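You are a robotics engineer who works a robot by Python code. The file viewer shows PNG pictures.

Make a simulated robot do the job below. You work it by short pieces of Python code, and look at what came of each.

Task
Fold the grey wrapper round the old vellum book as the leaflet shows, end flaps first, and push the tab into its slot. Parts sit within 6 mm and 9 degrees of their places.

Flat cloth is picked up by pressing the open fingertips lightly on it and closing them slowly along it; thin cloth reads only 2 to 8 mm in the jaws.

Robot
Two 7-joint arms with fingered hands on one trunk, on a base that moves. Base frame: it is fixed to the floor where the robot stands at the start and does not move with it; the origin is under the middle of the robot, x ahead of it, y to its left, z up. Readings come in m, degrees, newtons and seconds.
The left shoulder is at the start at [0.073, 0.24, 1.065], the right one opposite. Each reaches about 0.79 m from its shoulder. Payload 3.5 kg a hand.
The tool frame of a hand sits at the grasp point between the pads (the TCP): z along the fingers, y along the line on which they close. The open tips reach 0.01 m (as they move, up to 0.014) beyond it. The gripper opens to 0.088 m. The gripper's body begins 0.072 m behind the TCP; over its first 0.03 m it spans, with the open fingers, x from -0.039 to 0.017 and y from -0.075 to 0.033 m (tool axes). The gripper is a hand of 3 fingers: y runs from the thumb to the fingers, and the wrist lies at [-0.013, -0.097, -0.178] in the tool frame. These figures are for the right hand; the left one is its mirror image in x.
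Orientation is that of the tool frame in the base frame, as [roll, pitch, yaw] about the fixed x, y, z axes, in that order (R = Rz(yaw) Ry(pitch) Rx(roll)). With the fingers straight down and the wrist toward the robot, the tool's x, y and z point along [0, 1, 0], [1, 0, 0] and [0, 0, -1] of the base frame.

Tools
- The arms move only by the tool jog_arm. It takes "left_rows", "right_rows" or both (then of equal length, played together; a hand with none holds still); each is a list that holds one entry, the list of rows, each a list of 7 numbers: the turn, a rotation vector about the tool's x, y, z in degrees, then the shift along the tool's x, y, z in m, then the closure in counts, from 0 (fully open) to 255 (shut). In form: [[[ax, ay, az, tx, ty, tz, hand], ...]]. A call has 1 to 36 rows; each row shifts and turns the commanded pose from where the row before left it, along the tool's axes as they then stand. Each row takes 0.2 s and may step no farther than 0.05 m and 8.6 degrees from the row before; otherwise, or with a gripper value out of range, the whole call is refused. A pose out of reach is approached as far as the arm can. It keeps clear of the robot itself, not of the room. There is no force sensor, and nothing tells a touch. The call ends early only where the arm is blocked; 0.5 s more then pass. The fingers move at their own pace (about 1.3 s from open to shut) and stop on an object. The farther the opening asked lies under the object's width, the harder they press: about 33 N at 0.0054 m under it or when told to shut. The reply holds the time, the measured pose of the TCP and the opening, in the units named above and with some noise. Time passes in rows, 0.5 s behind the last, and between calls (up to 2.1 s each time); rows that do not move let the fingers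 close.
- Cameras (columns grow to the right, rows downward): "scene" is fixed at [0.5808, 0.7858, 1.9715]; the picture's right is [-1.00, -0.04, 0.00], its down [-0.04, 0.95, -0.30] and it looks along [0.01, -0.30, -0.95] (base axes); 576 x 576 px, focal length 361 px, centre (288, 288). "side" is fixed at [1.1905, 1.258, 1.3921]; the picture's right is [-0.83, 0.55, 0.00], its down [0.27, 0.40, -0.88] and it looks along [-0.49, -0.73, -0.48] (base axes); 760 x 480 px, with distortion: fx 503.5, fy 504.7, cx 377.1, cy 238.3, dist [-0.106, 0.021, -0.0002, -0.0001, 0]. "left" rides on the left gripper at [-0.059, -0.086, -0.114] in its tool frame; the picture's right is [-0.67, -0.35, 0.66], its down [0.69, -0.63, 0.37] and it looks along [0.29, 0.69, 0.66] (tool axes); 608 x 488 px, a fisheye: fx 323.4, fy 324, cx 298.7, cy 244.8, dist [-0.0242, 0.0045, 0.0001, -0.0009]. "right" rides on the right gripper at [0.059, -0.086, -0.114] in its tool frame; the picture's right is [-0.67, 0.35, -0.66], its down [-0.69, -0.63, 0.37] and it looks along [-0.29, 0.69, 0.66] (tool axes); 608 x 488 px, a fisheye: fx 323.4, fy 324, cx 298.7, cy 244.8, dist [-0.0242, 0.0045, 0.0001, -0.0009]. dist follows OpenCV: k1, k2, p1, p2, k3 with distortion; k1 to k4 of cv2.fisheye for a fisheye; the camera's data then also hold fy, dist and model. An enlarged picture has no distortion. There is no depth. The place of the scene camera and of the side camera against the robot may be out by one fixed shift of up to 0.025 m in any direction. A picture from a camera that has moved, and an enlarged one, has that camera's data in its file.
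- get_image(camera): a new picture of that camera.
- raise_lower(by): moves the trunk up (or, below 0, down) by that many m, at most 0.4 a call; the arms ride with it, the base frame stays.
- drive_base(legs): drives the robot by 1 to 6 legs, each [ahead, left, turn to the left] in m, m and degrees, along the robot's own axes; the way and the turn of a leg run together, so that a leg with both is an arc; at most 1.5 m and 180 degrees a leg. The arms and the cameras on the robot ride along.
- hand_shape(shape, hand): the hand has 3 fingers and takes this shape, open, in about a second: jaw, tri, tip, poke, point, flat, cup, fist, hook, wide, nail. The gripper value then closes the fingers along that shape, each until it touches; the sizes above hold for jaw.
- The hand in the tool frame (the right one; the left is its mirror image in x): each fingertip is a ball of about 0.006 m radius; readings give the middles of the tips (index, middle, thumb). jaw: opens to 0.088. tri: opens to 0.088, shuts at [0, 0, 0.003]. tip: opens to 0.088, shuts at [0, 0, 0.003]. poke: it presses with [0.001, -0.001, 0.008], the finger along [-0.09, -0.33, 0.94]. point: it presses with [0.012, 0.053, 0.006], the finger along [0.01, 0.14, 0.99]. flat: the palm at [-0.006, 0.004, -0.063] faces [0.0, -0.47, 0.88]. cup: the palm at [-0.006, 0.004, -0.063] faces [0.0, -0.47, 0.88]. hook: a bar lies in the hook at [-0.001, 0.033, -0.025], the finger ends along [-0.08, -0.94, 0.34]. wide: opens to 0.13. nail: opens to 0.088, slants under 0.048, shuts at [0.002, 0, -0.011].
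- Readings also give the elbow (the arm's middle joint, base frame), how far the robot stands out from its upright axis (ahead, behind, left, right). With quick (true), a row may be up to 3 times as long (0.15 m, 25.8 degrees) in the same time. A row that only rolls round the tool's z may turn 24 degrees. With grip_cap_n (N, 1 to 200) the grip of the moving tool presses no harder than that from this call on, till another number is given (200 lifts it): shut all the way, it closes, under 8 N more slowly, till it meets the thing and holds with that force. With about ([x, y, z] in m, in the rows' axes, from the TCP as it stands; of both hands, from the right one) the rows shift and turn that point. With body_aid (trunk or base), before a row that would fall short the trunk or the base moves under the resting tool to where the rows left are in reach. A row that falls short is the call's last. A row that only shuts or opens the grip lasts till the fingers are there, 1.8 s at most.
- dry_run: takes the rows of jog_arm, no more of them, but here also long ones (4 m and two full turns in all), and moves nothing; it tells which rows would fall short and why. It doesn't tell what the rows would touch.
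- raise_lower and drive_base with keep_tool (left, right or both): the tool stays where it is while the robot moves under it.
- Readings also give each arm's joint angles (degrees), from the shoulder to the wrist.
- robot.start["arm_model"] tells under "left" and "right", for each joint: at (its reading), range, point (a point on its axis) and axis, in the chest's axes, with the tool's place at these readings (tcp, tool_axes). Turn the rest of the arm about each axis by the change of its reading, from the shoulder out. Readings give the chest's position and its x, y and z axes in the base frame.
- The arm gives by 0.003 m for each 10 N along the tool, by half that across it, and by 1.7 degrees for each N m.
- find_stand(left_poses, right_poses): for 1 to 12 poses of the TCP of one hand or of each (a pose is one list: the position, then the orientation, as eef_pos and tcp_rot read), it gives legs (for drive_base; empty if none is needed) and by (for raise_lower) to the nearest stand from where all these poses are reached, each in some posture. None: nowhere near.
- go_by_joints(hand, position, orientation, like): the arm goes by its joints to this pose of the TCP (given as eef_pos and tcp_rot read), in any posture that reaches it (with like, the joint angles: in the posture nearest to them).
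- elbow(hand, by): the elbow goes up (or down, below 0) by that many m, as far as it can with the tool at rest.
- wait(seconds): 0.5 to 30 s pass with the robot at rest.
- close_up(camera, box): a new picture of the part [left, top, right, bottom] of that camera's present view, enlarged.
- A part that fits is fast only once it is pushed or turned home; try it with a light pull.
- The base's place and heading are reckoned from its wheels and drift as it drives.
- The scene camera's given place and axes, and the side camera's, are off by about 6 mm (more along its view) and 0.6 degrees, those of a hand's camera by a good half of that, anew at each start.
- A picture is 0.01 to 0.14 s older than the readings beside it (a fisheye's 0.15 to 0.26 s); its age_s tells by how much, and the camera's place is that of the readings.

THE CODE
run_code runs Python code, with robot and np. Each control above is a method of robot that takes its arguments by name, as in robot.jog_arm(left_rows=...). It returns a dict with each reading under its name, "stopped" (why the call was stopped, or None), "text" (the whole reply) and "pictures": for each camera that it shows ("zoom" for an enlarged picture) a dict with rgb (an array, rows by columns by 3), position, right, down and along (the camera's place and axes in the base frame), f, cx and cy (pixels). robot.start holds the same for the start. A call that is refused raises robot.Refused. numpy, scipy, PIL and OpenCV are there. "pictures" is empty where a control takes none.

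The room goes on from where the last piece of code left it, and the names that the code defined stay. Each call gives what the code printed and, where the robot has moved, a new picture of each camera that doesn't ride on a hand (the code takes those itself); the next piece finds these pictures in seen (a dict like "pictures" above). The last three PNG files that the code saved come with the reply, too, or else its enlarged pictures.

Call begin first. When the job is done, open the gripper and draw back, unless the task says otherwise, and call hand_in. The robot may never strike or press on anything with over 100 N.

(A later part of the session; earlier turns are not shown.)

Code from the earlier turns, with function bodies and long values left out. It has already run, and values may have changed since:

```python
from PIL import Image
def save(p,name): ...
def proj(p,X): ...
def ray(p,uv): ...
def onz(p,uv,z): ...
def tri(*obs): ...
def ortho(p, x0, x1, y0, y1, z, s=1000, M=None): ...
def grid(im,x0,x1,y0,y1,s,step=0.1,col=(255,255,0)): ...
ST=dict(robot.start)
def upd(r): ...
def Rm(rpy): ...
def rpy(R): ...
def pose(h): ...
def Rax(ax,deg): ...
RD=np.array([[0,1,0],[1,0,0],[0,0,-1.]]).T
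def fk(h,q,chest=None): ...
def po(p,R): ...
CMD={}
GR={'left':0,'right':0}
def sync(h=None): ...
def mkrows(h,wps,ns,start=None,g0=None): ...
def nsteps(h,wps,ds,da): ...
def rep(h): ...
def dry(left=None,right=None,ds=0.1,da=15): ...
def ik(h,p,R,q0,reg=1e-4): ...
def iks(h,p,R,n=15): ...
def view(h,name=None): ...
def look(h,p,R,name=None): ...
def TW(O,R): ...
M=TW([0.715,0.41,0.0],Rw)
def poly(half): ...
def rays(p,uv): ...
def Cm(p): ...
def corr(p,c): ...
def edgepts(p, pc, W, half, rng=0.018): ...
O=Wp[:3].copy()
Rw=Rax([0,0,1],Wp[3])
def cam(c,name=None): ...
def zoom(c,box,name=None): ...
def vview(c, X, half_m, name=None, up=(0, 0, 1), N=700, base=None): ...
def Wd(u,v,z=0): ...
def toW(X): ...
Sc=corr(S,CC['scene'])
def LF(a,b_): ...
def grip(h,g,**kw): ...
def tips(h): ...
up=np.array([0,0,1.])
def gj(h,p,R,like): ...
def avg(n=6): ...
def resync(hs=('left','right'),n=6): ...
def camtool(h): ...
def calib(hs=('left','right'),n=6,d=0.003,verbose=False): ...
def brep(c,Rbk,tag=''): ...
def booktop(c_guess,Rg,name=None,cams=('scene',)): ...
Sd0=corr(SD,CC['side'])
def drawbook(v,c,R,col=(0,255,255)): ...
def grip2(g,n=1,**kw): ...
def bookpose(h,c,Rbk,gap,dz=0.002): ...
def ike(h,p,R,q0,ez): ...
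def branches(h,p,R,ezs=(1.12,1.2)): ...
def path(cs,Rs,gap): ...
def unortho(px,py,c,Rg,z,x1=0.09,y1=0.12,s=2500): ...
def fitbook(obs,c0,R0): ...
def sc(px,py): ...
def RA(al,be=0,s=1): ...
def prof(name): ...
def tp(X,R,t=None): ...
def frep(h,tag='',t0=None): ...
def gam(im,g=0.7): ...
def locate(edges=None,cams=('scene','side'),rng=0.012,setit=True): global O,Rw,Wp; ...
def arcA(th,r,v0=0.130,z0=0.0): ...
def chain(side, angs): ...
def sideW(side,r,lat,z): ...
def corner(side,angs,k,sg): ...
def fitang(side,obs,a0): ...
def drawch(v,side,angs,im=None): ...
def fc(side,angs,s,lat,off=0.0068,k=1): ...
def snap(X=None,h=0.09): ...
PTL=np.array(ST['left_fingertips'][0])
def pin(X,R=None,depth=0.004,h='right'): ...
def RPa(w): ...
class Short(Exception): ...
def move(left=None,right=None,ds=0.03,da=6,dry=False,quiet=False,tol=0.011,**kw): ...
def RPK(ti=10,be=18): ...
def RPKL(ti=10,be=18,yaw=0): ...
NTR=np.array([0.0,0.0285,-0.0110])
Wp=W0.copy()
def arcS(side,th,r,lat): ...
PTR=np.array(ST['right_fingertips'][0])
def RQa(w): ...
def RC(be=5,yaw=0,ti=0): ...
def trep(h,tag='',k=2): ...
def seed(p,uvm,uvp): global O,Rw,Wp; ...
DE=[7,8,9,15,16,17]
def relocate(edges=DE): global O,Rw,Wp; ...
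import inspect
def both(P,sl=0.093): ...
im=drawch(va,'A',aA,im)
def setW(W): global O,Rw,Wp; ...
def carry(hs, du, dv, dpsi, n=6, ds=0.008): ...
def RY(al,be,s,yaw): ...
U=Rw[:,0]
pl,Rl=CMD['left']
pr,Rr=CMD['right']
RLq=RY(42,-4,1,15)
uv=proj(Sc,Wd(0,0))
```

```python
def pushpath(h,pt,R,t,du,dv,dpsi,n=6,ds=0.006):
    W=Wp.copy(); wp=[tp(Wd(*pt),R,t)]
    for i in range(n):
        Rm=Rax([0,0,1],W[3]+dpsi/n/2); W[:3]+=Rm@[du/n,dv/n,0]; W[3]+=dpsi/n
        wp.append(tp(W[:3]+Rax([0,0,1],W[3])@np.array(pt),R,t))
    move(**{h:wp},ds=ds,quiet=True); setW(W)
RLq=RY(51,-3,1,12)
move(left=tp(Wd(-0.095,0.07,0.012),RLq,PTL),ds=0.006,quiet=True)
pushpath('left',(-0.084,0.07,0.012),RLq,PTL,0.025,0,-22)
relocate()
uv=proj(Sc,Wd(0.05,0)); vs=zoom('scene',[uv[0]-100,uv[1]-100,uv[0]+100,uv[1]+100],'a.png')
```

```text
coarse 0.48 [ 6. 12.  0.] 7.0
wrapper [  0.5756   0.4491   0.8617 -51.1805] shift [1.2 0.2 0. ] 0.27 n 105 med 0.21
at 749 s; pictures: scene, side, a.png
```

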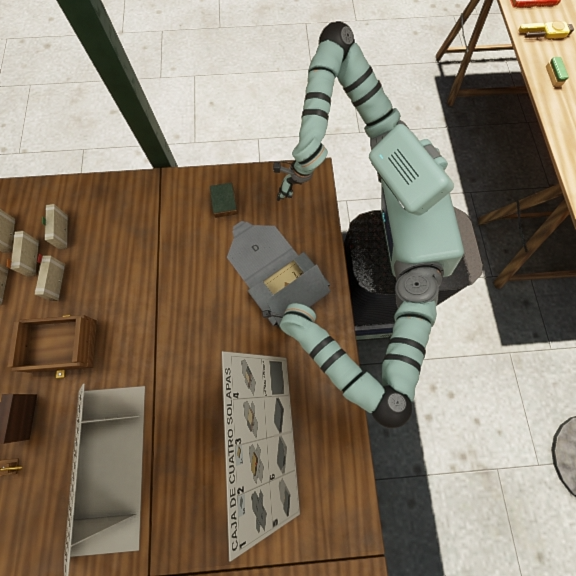

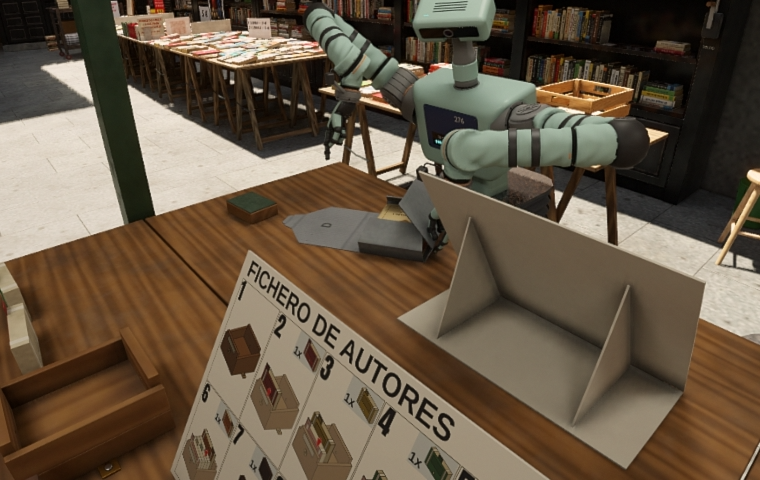

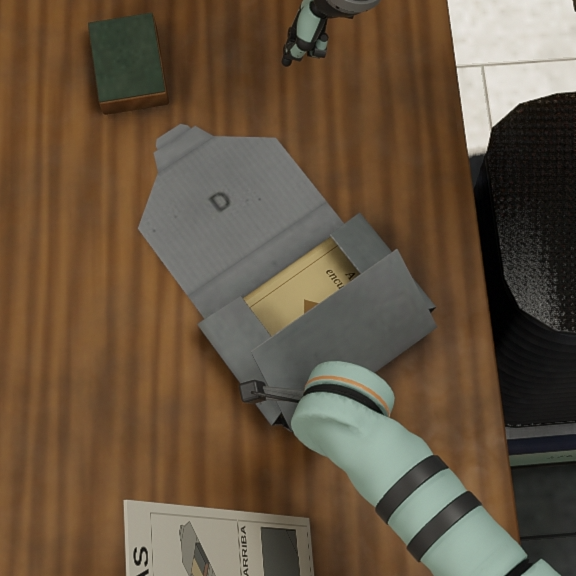

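```python
pl=toW(CMD['left'][0]+RLq@PTL); print(pl)
RLa=RY(50,8,1,-40)
move(left=[tp(Wd(pl[0]-0.02,pl[1],0.015),RLq,PTL),tp(Wd(pl[0]-0.02,pl[1]+0.02,0.09),RY(42,0,1,0),PTL),tp(Wd(-0.05,0.14,0.11),RY(42,10,1,-20),PTL),tp(Wd(0.05,0.14,0.09),RLa,PTL),tp(Wd(0.058,0.128,0.012),RLa,PTL)],ds=0.02)
pushpath('left',(0.058,0.110,0.012),RLa,PTL,0,-0.028,-15)
relocate()
uv=proj(Sc,Wd(0.05,0)); vs=zoom('scene',[uv[0]-100,uv[1]-100,uv[0]+100,uv[1]+100],'a.png')
```

```text
[-0.08318951  0.06873388  0.012     ]
left pos [0.6751 0.4691 0.913 ] err mm [-1.2 -0.5  1.6] rot err [-0.2 -0.1  0.2] open 0.0 q [95.4, 63.9, -73.7, 91.7, -100.0, 95.3, -119.2] elb [0.4553, 0.718, 1.1054]
coarse 0.4 [9. 3. 0.] 4.0
wrapper [  0.5555   0.4267   0.8617 -61.3771] shift [-0.4 -2.7  0. ] 0.8 n 83 med 0.38
at 756 s; pictures: scene, side, a.png
```

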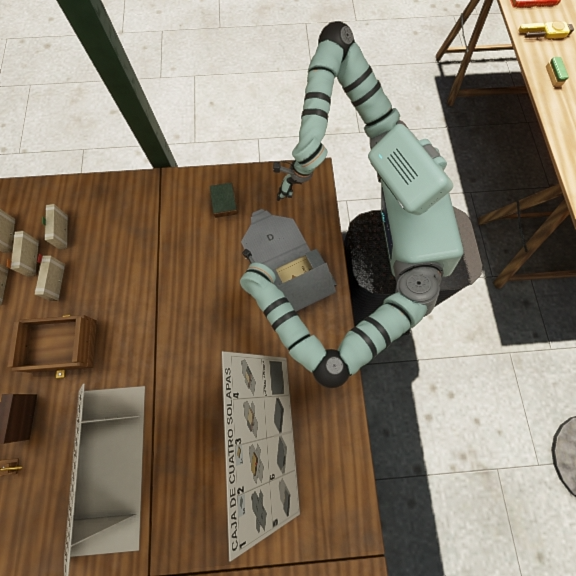

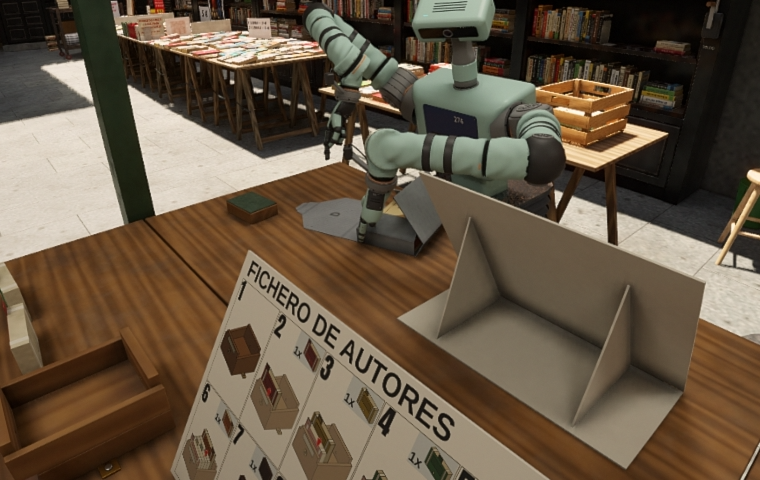

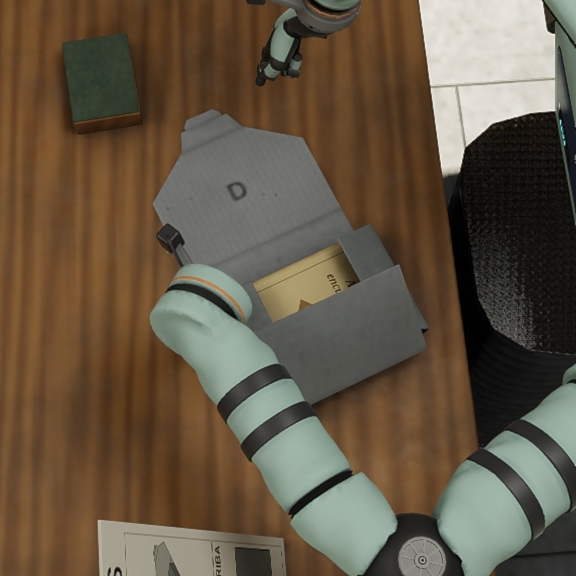

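```python
pl=toW(CMD['left'][0]+RLa@PTL); print(pl)
RLq=RY(51,0,1,5)
move(left=[tp(Wd(pl[0],pl[1]+0.022,0.015),RLa,PTL),tp(Wd(0.04,0.14,0.10),RY(45,8,1,-30),PTL),tp(Wd(-0.07,0.13,0.11),RY(45,3,1,-10),PTL),tp(Wd(-0.108,0.08,0.08),RLq,PTL),tp(Wd(-0.10,0.072,0.012),RLq,PTL)],ds=0.02)
pushpath('left',(-0.084,0.072,0.012),RLq,PTL,0.05,0.010,-19)
relocate()
pl=toW(CMD['left'][0]+RLq@PTL); print(pl)
move(left=[tp(Wd(pl[0]-0.02,pl[1],0.015),RLq,PTL),tp(Wd(pl[0]-0.02,pl[1]-0.01,0.15),RY(42,0,1,5),PTL)],ds=0.02)
locate(DE)
uv=proj(Sc,Wd(0.09,0)); vs=zoom('scene',[uv[0]-90,uv[1]-90,uv[0]+90,uv[1]+90],'a.png')
va=vview('side',Wd(0.05,0.0,0.03),0.24,'b.png',base=Sd0,N=700)
```

```text
[0.05824097 0.10522874 0.012     ]
left pos [0.5594 0.5178 0.9138] err mm [-2.1  3.  -0.2] rot err [-0.1  0.1  0.4] open 0.0808 q [86.5, 91.3, -67.9, 127.9, -97.4, 85.3, -61.0] elb [0.3318, 0.7943, 1.1299]
coarse 0.44 [-3. -3.  0.] -0.5
wrapper [  0.5787   0.3835   0.8617 -81.0473] shift [2.  0.6 0. ] -0.17 n 87 med 0.19
[-0.08385851  0.0734318   0.012     ]
left pos [0.6182 0.4581 1.0453] err mm [ 1.8  2.2 -1.1] rot err [-0.2 -0.1  0.4] open 0.0808 q [114.3, 71.9, -71.7, 108.2, -102.6, 115.2, -65.6] elb [0.4195, 0.7279, 1.191]
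wrapper [  0.5788   0.3835   0.8617 -81.1057] shift [0.1 0.1 0. ] -0.06 n 86 med 0.2
at 767 s; pictures: scene, side, a.png, b.png
```

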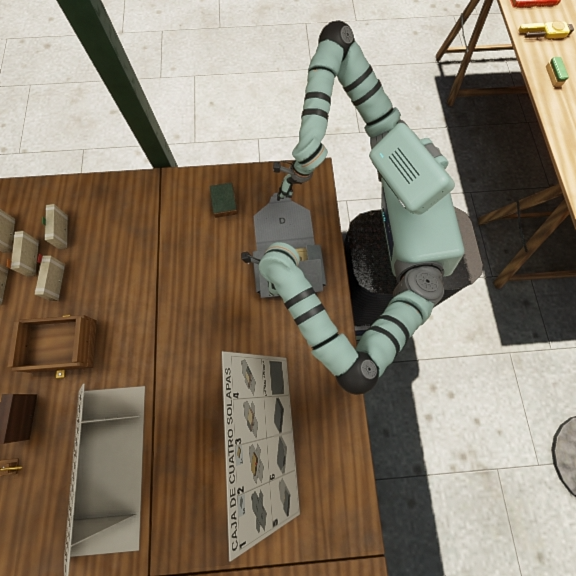

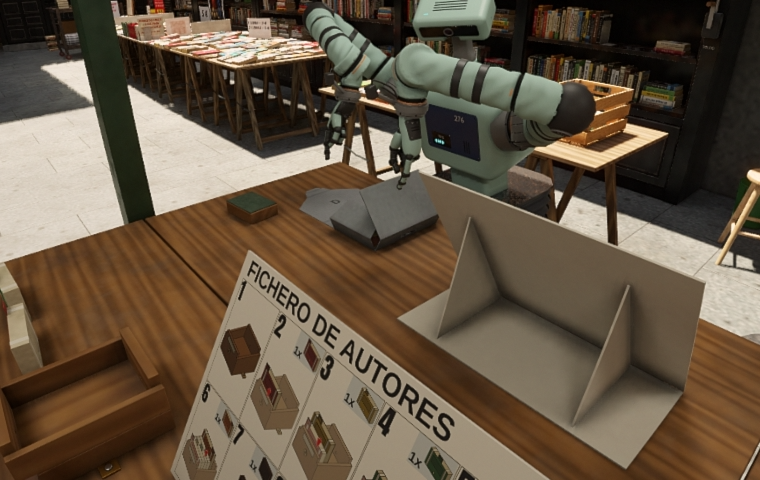

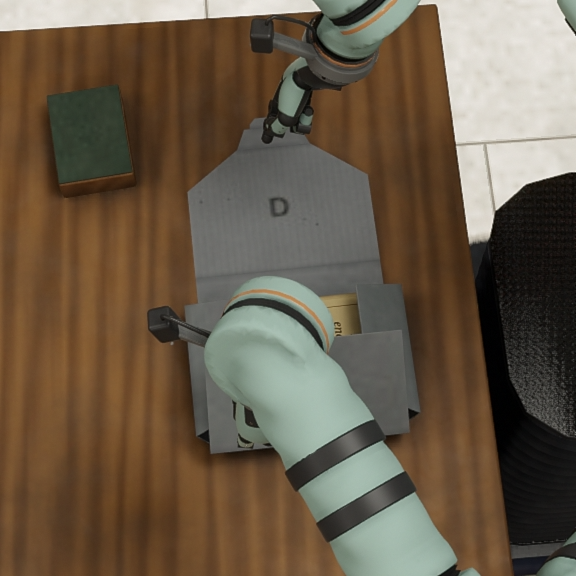

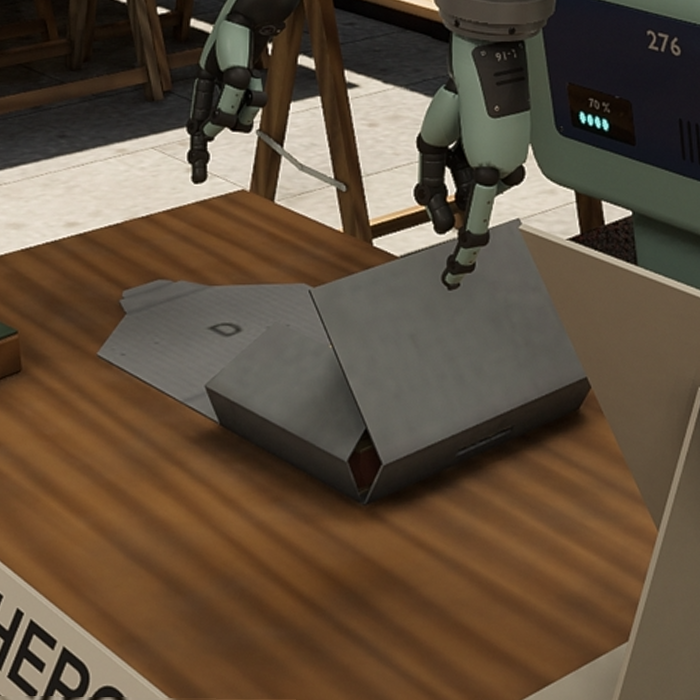

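```python
ims=[]
for box in ([255,355,300,400],[255,395,300,440],[258,435,303,480]):
    z=zoom('scene',box); ims.append(np.rot90(np.asarray(z['rgb']),-1))
Image.fromarray(np.hstack(ims[::-1])).save('a.png')
z=zoom('scene',[215,345,305,435]); Image.fromarray(np.rot90(np.asarray(z['rgb']),-1)).save('b.png')
vc=cam('right','c.png')
```

```text
at 767 s; pictures: a.png, b.png, c.png
```

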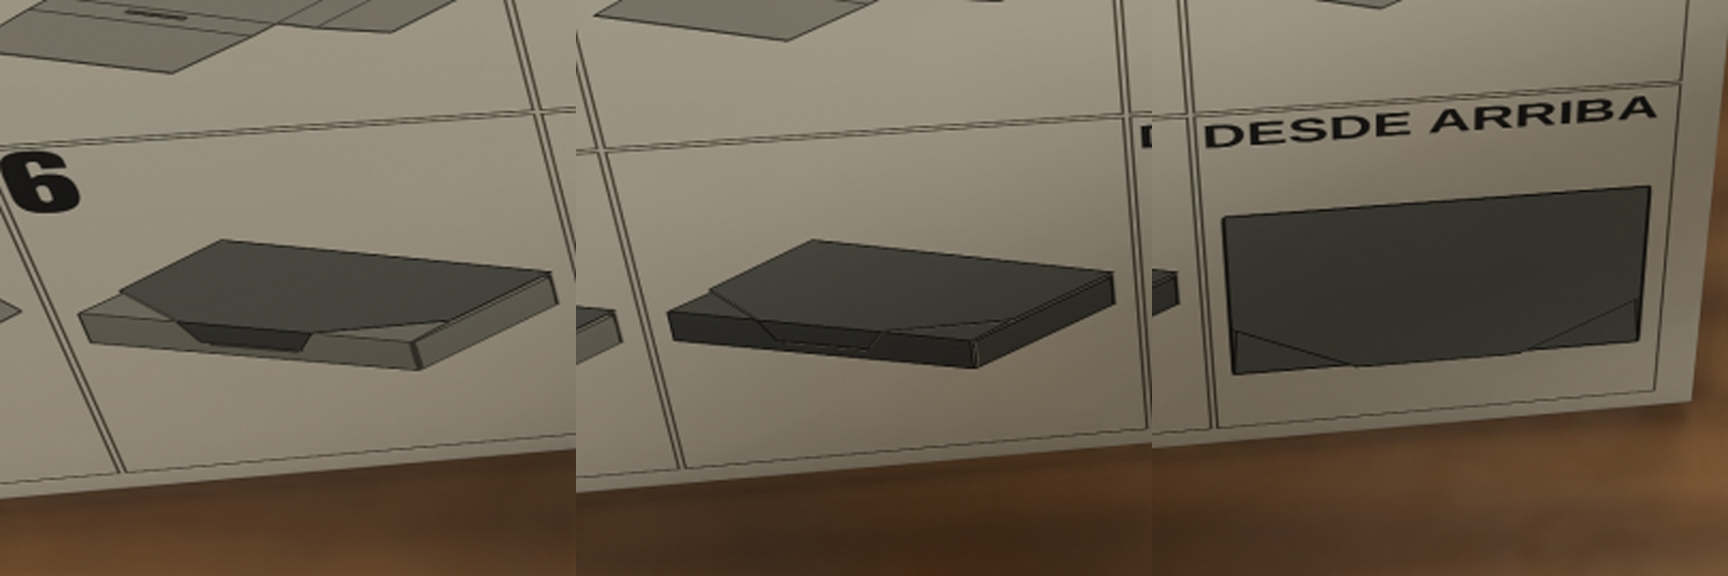

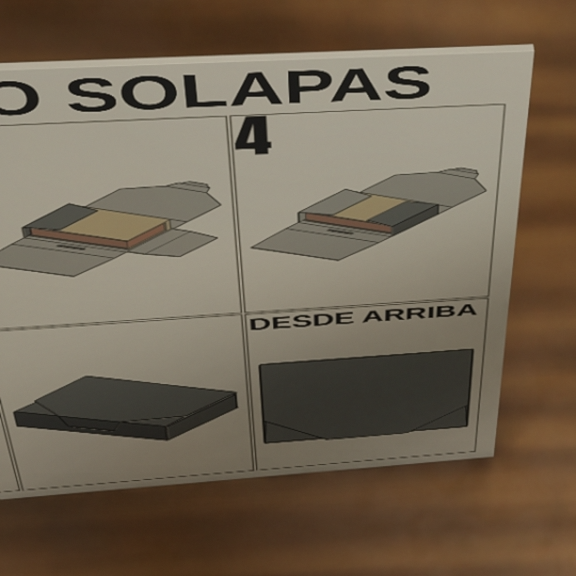

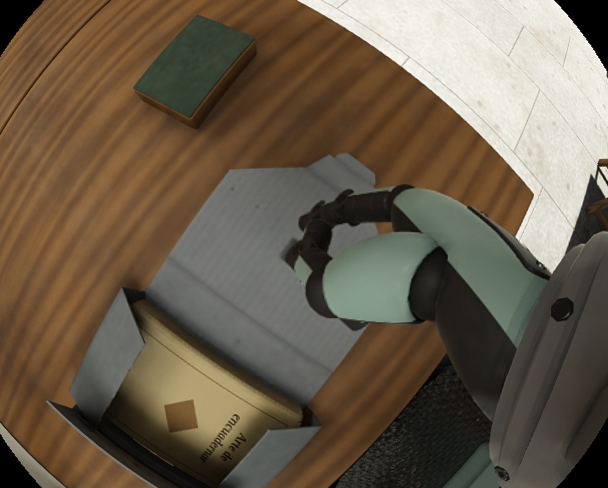

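```python
def RF(al,be=0,s=1,dy=0): return RY(al,be,s,Wp[3]+90+dy)
move(right=tp(Wd(0.345,-0.045,0.03),RF(42,8,-1),PTR),ds=0.02)
robot.wait(0.5)
vc=cam('right','c.png')
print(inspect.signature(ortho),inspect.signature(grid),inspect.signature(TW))
uv=proj(vc,Wd(0.275,0)); print(uv)
z=zoom('right',[uv[0]-90,uv[1]-75,uv[0]+90,uv[1]+75],'b.png')
M=TW([O[0],O[1],0],Rw)
im=ortho(z,0.24,0.32,-0.06,0.06,O[2],7000,M); im=grid(im,0.24,0.32,-0.06,0.06,7000,0.01); Image.fromarray(im).save('a.png')
```

```text
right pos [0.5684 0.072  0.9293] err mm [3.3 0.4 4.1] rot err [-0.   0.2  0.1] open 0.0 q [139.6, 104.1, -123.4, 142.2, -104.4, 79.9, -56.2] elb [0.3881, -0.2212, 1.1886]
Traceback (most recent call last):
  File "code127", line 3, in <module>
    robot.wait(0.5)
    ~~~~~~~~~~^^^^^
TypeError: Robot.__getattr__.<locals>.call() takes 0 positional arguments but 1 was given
at 770 s; pictures: scene, side
```

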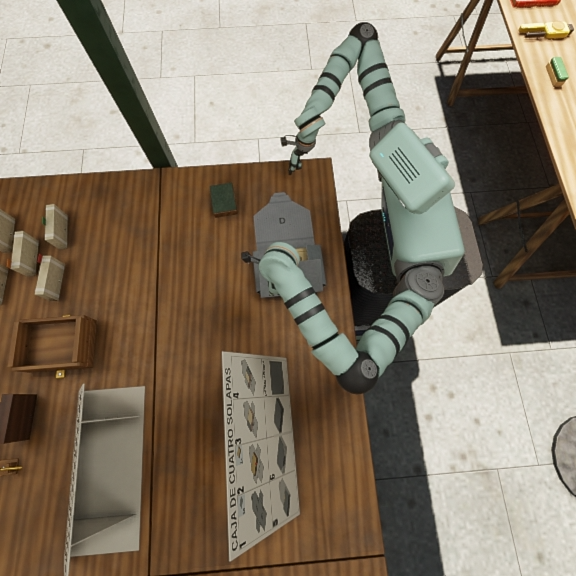

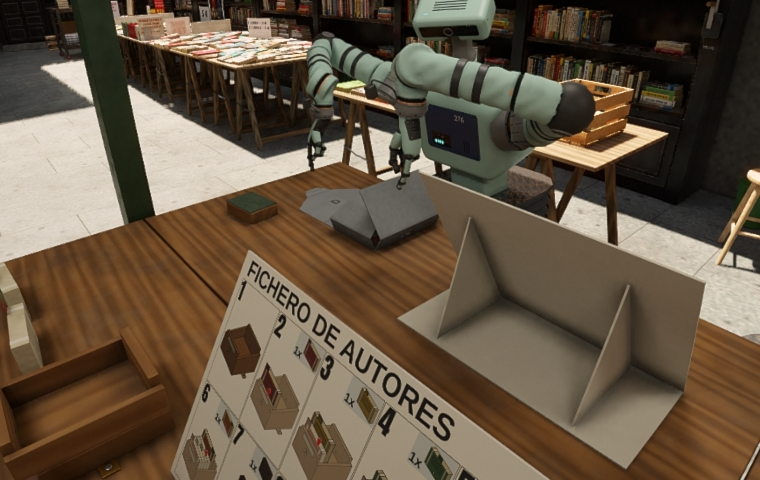

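```python
upd(robot.wait(seconds=0.5)); rep('right')
vc=cam('right','c.png')
uv=proj(vc,Wd(0.275,0)); print(uv)
z=zoom('right',[uv[0]-90,uv[1]-75,uv[0]+90,uv[1]+75],'b.png')
M=TW([O[0],O[1],0],Rw)
im=ortho(z,0.24,0.32,-0.06,0.06,O[2],7000,M); im=grid(im,0.24,0.32,-0.06,0.06,7000,0.01); Image.fromarray(im).save('a.png')
print({k:ST[k] for k in ST if 'chest' in k})
```

```text
right pos [0.5685 0.072  0.9293] err mm [3.4 0.4 4.1] rot err [0.1 0.2 0.2] open 0.0 q [139.6, 104.1, -123.4, 142.2, -104.4, 79.9, -56.2] elb [0.3881, -0.2212, 1.1886]
[177.94182963 257.74638481]
{'chest position': [0.2071, 0.2694, 1.0706], 'chest axes': [[0.9636, 0.1168, -0.2404], [-0.1202, 0.9927, 0.0004], [0.2387, 0.0285, 0.9707]]}
at 771 s; pictures: scene, side, c.png, b.png, a.png
```

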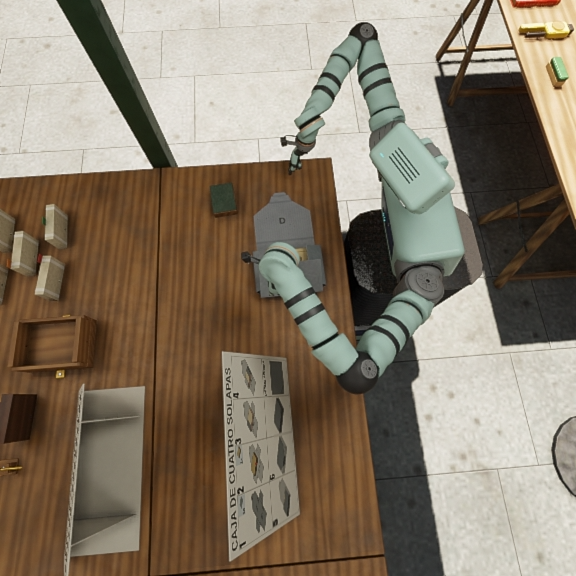

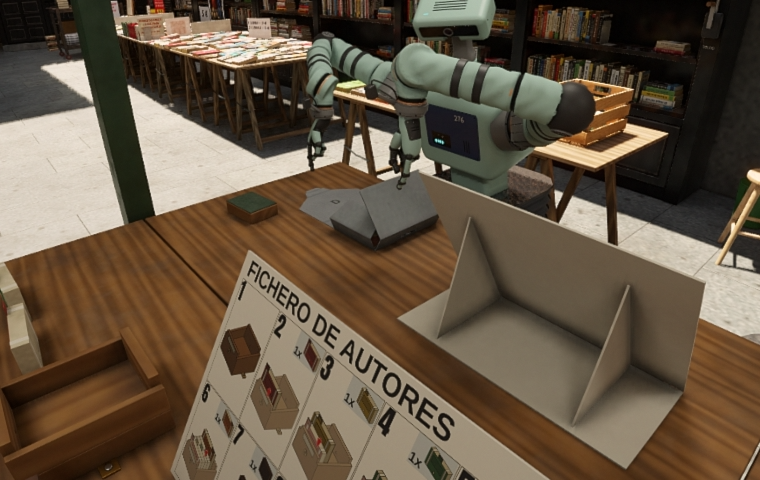

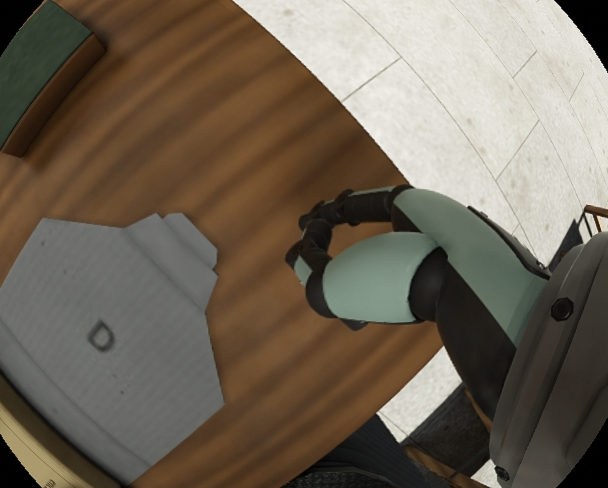

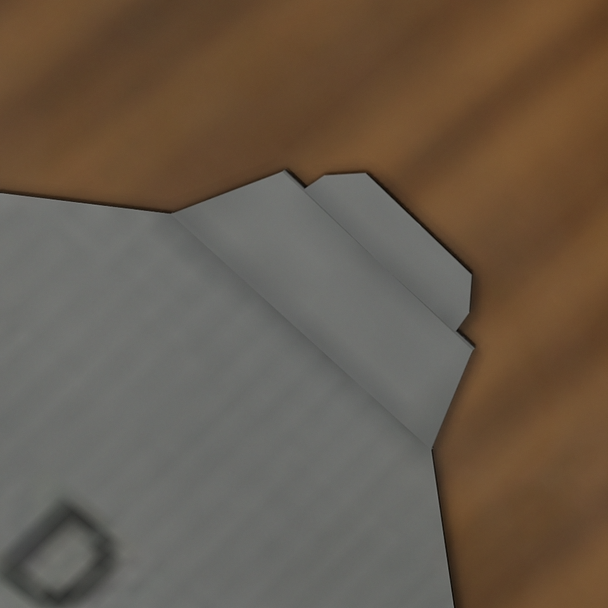

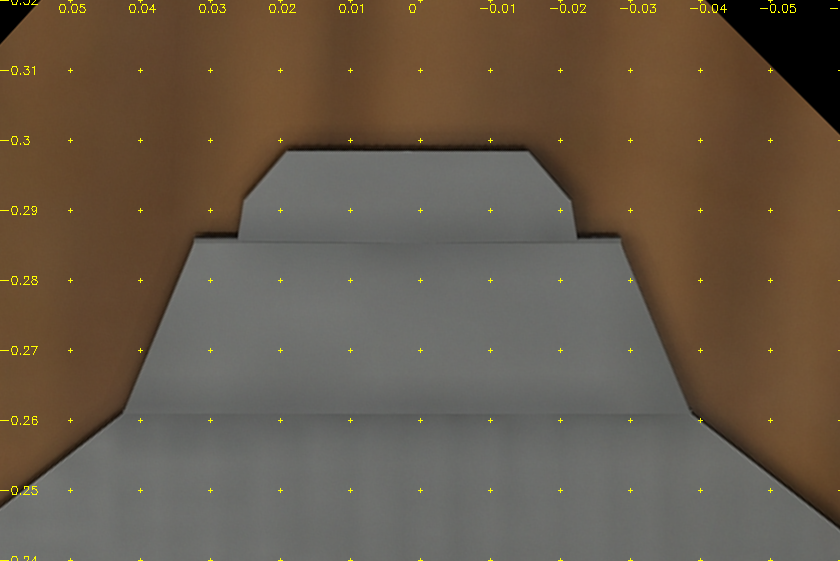

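```python
sync('right')
RN=RF(6,10,-1)
move(right=tp(Wd(0.31,0.0,0.07),RF(30,8,-1),PTR),ds=0.02,quiet=True)
upd(robot.hand_shape(shape='nail',hand='right')); GR['right']=0
grip('right',125); calib(('right',),3) if False else None
move(right=tp(Wd(0.312,0.002,0.03),RN,NTR),ds=0.015); frep('right')
RLp=RF(54,0,1); Xp=Wd(0.14,0.02,0)
move(left=[tp(Wd(0.0,0.04,0.17),RF(46,0,1),PTL),tp(Wd(0.13,0.02,0.12),RLp,PTL),tp(Xp+up*0.04,RLp,PTL),tp(Xp+up*0.009,RLp,PTL)],ds=0.02)
move(left=tp(Xp+up*0.002,RLp,PTL),ds=0.002,quiet=True); frep('left','pin')
va=vview('side',Wd(0.2,0.0,0.06),0.16,'a.png',base=Sd0,N=700); vc=cam('right','b.png'); vl=cam('left','c.png')
```

```text
right pos [0.6252 0.1026 0.8817] err mm [-0.6 -2.3 -2.1] rot err [-0.1 -0.4 -0.3] open 0.0443 q [135.0, 57.8, -124.9, 130.0, -119.1, 94.9, -28.7] elb [0.5333, -0.0469, 1.2478]
 arm [ 2.1 -1.  -2.1] tip(cmd) [311.9   2.2  29.5] f [  0.1  28.5 -10.5] [  0.1 -29.6 -10.8]
left pos [0.6141 0.2187 0.9113] err mm [ 1.2  3.1 -1.4] rot err [-0.2 -0.2  0.1] open 0.0808 q [101.3, 34.5, -71.7, 105.6, -115.2, 87.7, -20.9] elb [0.532, 0.5843, 1.0913]
pin arm [-5.4  2.2  2.4] tip(cmd) [142.5  20.1   4.5] f [-12.4  48.8   0.1] [-14.3  26.5 -22.7]
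at 783 s; pictures: scene, side, a.png, b.png, c.png
```

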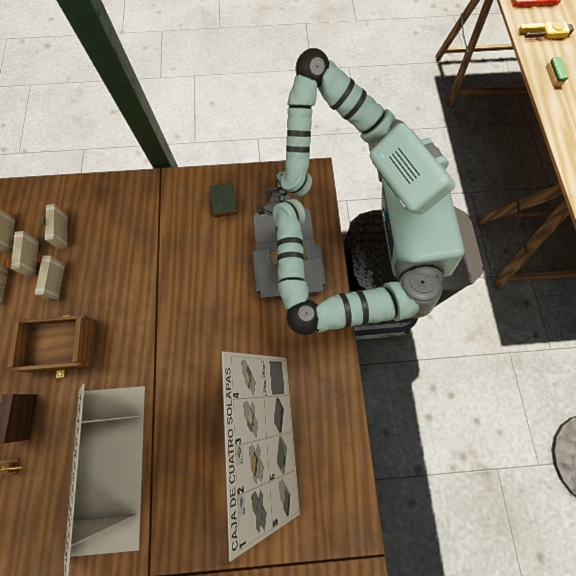

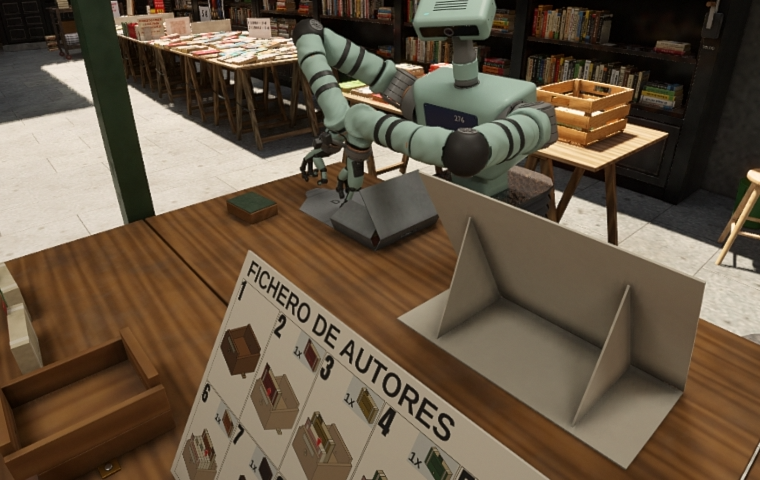

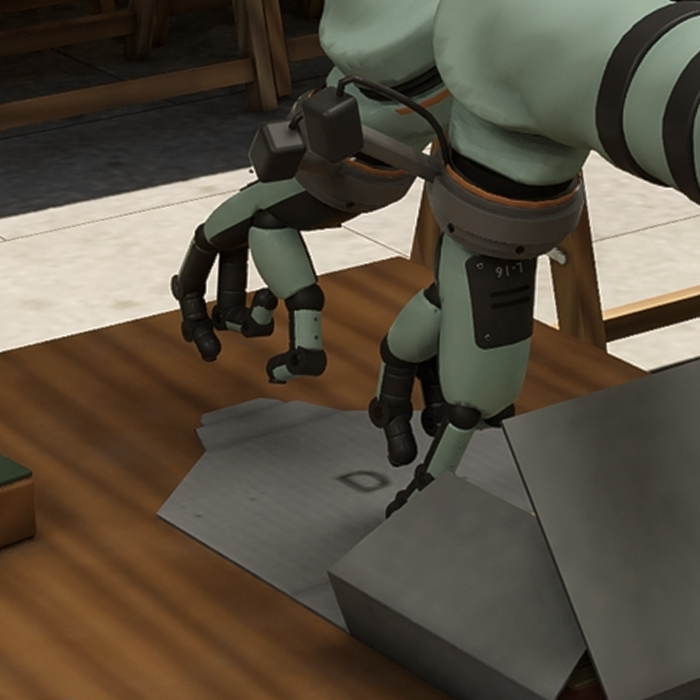

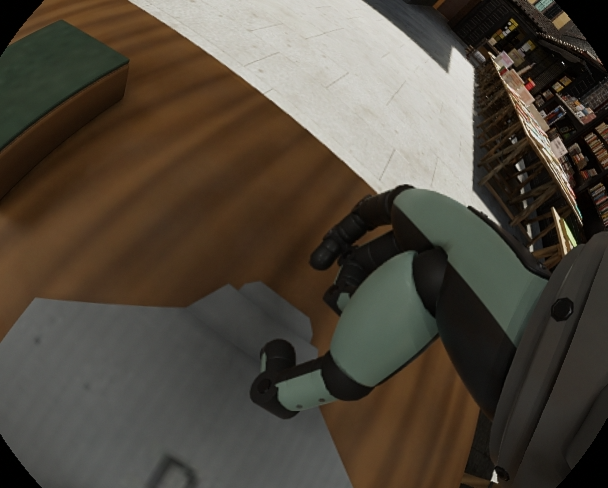

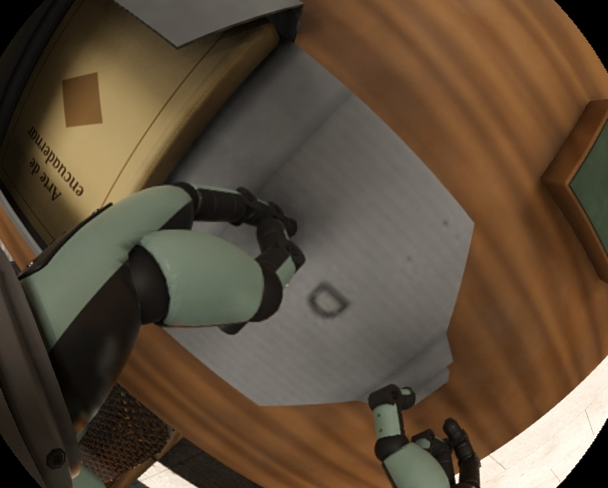

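```python
calib(('right',),5)
move(right=tp(Wd(0.306,0.002,0.010),RN,NTR),ds=0.006,quiet=True); frep('right','10')
for zz in (0.006,0.004):
    move(right=tp(Wd(0.306,0.002,zz),RN,NTR),ds=0.002,quiet=True); frep('right',str(zz))
def tabview(name=None,X=None,h=0.035):
    X=Wd(0.288,0.002,0.006) if X is None else X
    a=vview('side',X,h,base=Sd0,N=480); b=vview('right',X,h,N=480); c=vview('left',X,h,N=480)
    im=np.hstack([gam(a['rgb']),gam(b['rgb']),gam(c['rgb'])])
    if name: Image.fromarray(im).save(name)
    return a,b,c,im
tv=tabview('a.png')
```

```text
right mean [-1.45 -1.25 -3.06 -0.08 -0.42 -0.24  0.02 -2.47 -2.02 -0.13 -0.35 -0.18] sd [0.63 1.15 0.62 0.05 0.01 0.05 0.59 1.17 0.76 0.05 0.03 0.05]
10 arm [-0.1 -0.8  1.5] tip(cmd) [305.9   2.2   9.5] f [  0.1  28.5 -10.5] [  0.1 -29.6 -10.8]
0.006 arm [ 0.2 -0.2  2.5] tip(cmd) [305.9   2.2   5.5] f [  0.1  28.5 -10.5] [  0.1 -29.6 -10.8]
0.004 arm [-0.  -0.8  2.6] tip(cmd) [305.9   2.2   3.5] f [  0.1  28.5 -10.5] [  0.1 -29.6 -10.8]
at 791 s; pictures: scene, side, a.png
```

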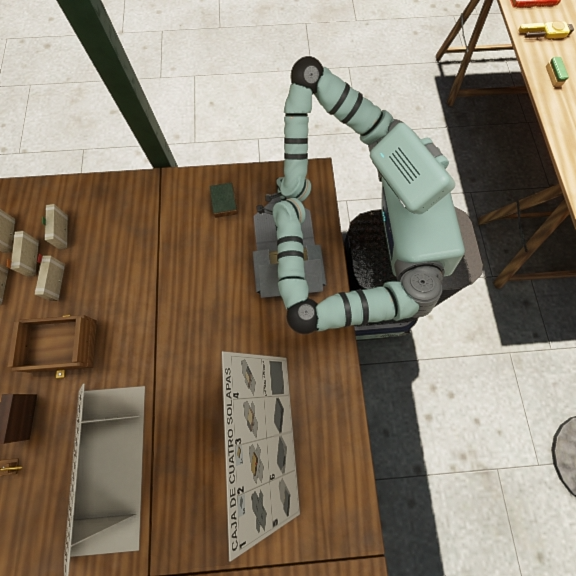

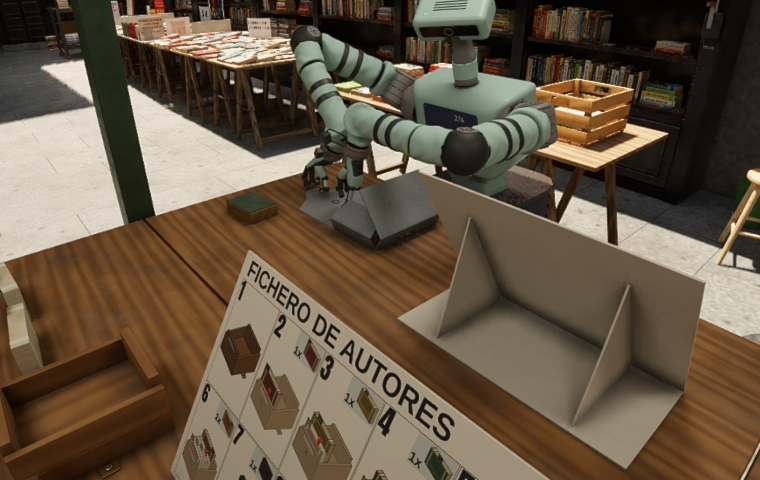

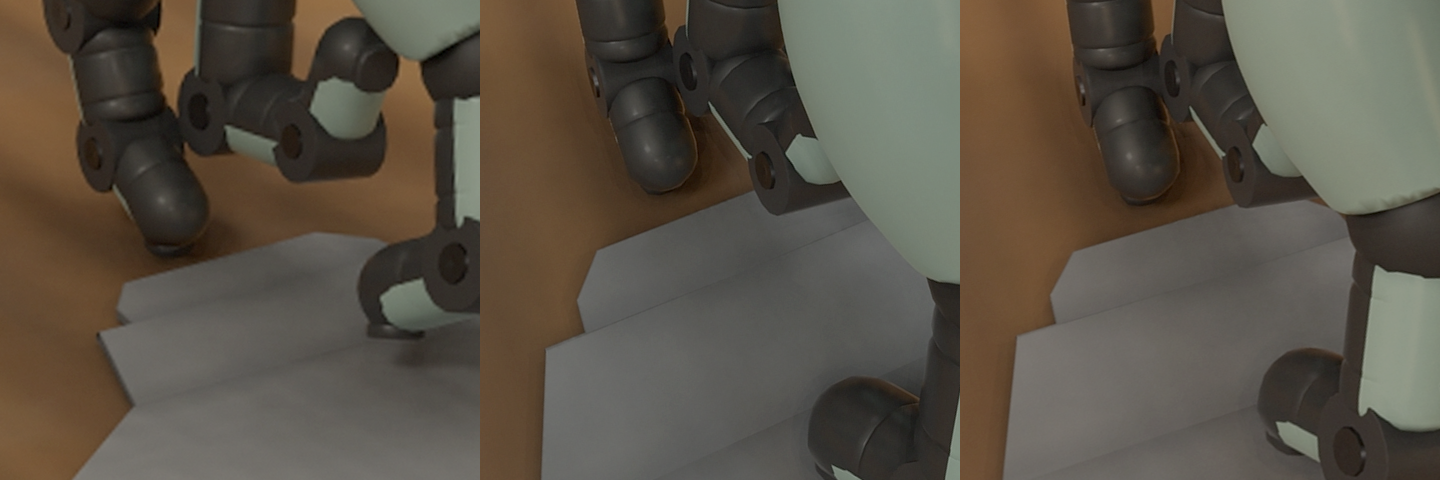

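```python
move(right=tp(Wd(0.306,0.002,0.002),RN,NTR),ds=0.002,quiet=True); frep('right','2')
move(right=tp(Wd(0.3005,0.002,0.002),RN,NTR),ds=0.0015,quiet=True); frep('right','touch')
move(right=tp(Wd(0.2965,0.002,0.002),RN,NTR),ds=0.001,quiet=True); frep('right','overlap'); t1=tabview()[3]
move(right=[tp(Wd(0.2965,0.002,0.005),RN,NTR),tp(Wd(0.2962,0.002,0.008),RN,NTR)],ds=0.001,quiet=True); frep('right','rise'); t2=tabview()[3]
Image.fromarray(np.vstack([t1,t2])).save('a.png')
```

```text
2 arm [-0.3 -1.5  1. ] tip(cmd) [305.6   2.8   2.5] f [  0.9  28.1 -11.3] [  0.1 -29.6 -10.8]
touch arm [-0.4  0.2  3.7] tip(cmd) [301.4   2.4   2. ] f [  0.4  29.4 -11. ] [  0.1 -29.6 -10.8]
overlap arm [-0.9 -0.5  2.4] tip(cmd) [298.3   2.4   2.1] f [  0.4  30.3 -11.2] [  0.1 -29.6 -10.8]
rise arm [ 1.2 -2.7  0.2] tip(cmd) [297.1   1.6   6.3] f [-0.7 29.6 -9.5] [  0.1 -29.6 -10.8]
at 795 s; pictures: scene, side, a.png
```

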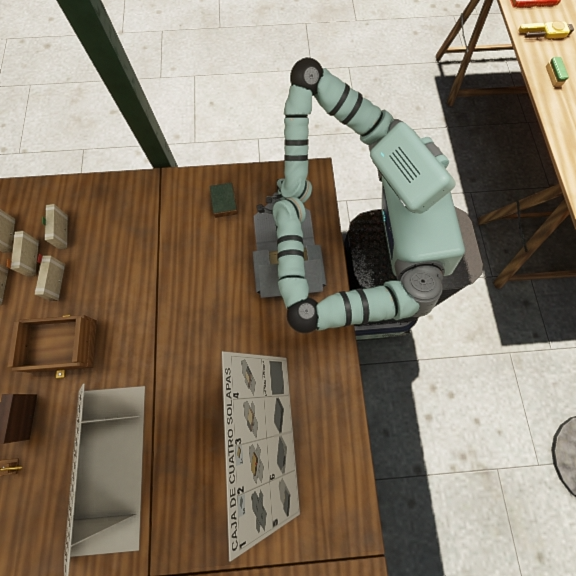

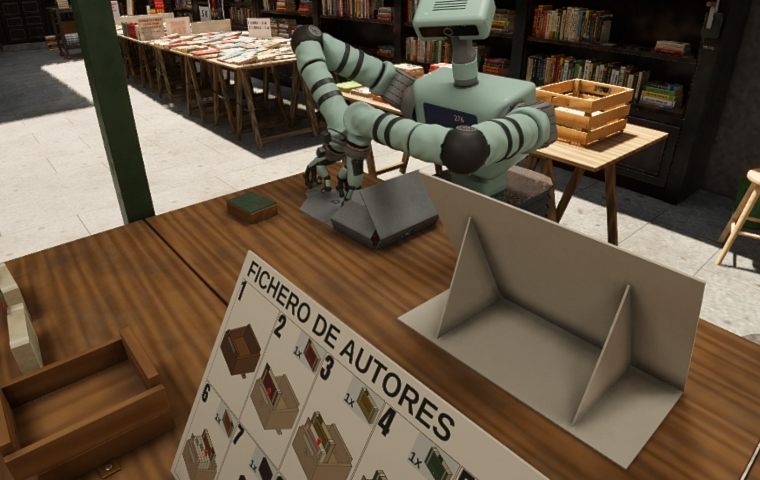

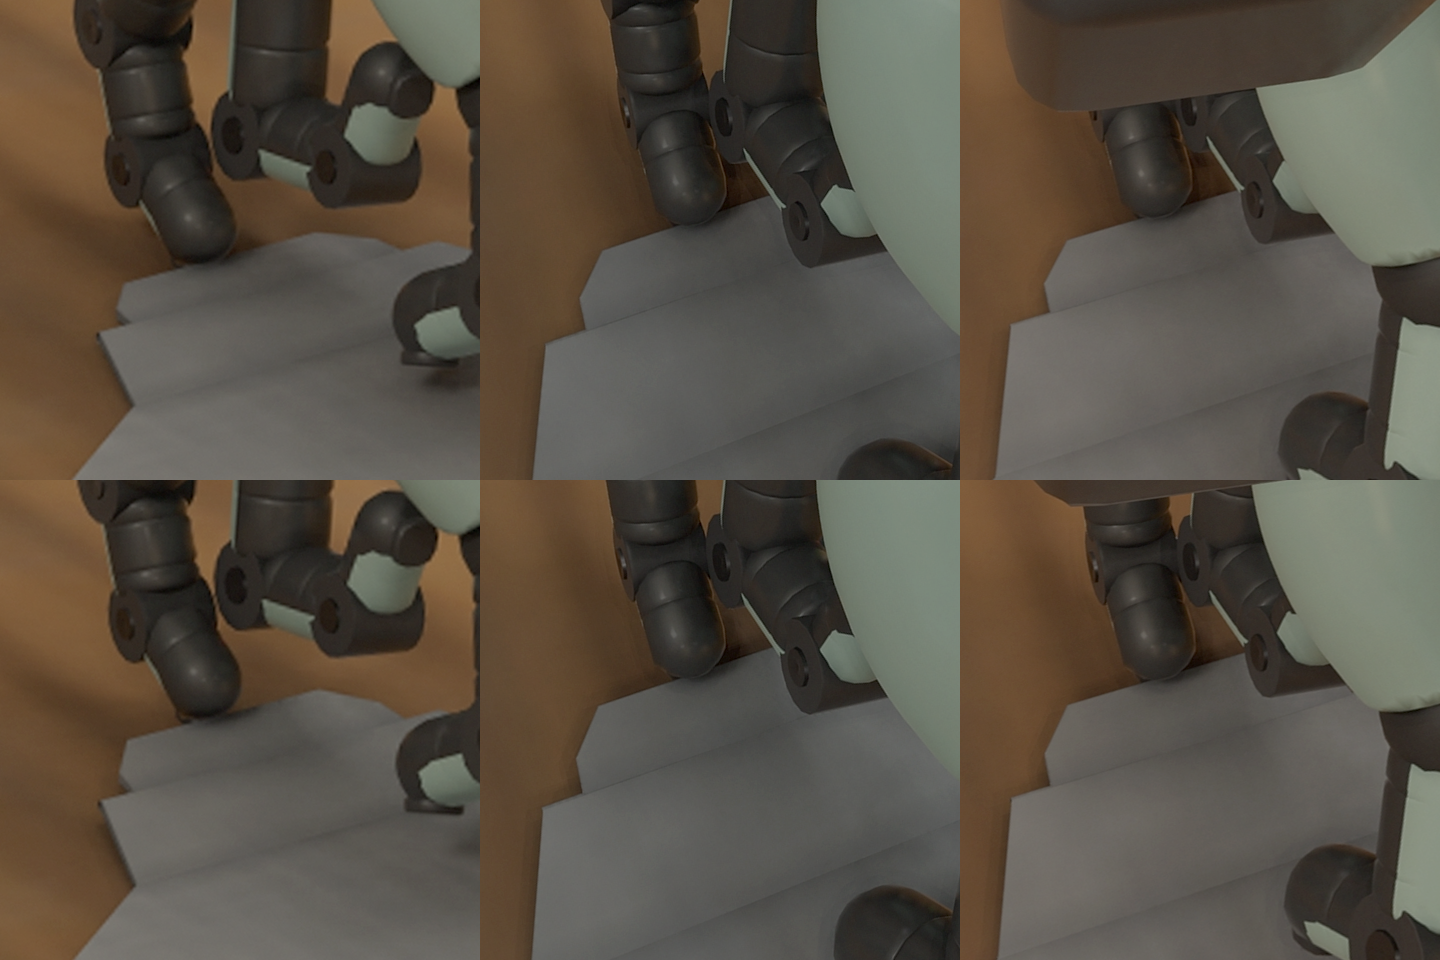

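```python
def tg(th,r=0.010): return tp(Wd(0.2857+r*np.cos(np.radians(th)),0.002,r*np.sin(np.radians(th))+0.0048),RN,NTR)
move(right=[tg(t) for t in (22,32,42)],ds=0.001,quiet=True); frep('right','42'); t1=tabview()[3]
move(right=[tg(t) for t in (52,62,72)],ds=0.001,quiet=True); frep('right','72'); t2=tabview()[3]
Image.fromarray(np.vstack([t1,t2])).save('a.png')
```

```text
42 arm [2.4 0.1 0.6] tip(cmd) [292.1   2.1  11.3] f [  0.1  27.5 -10.7] [  0.1 -29.6 -10.8]
72 arm [-2.6  0.5 -0.2] tip(cmd) [288.8   2.9  14.4] f [  0.9  28.5 -10.9] [  0.1 -29.6 -10.8]
at 800 s; pictures: scene, side, a.png
```

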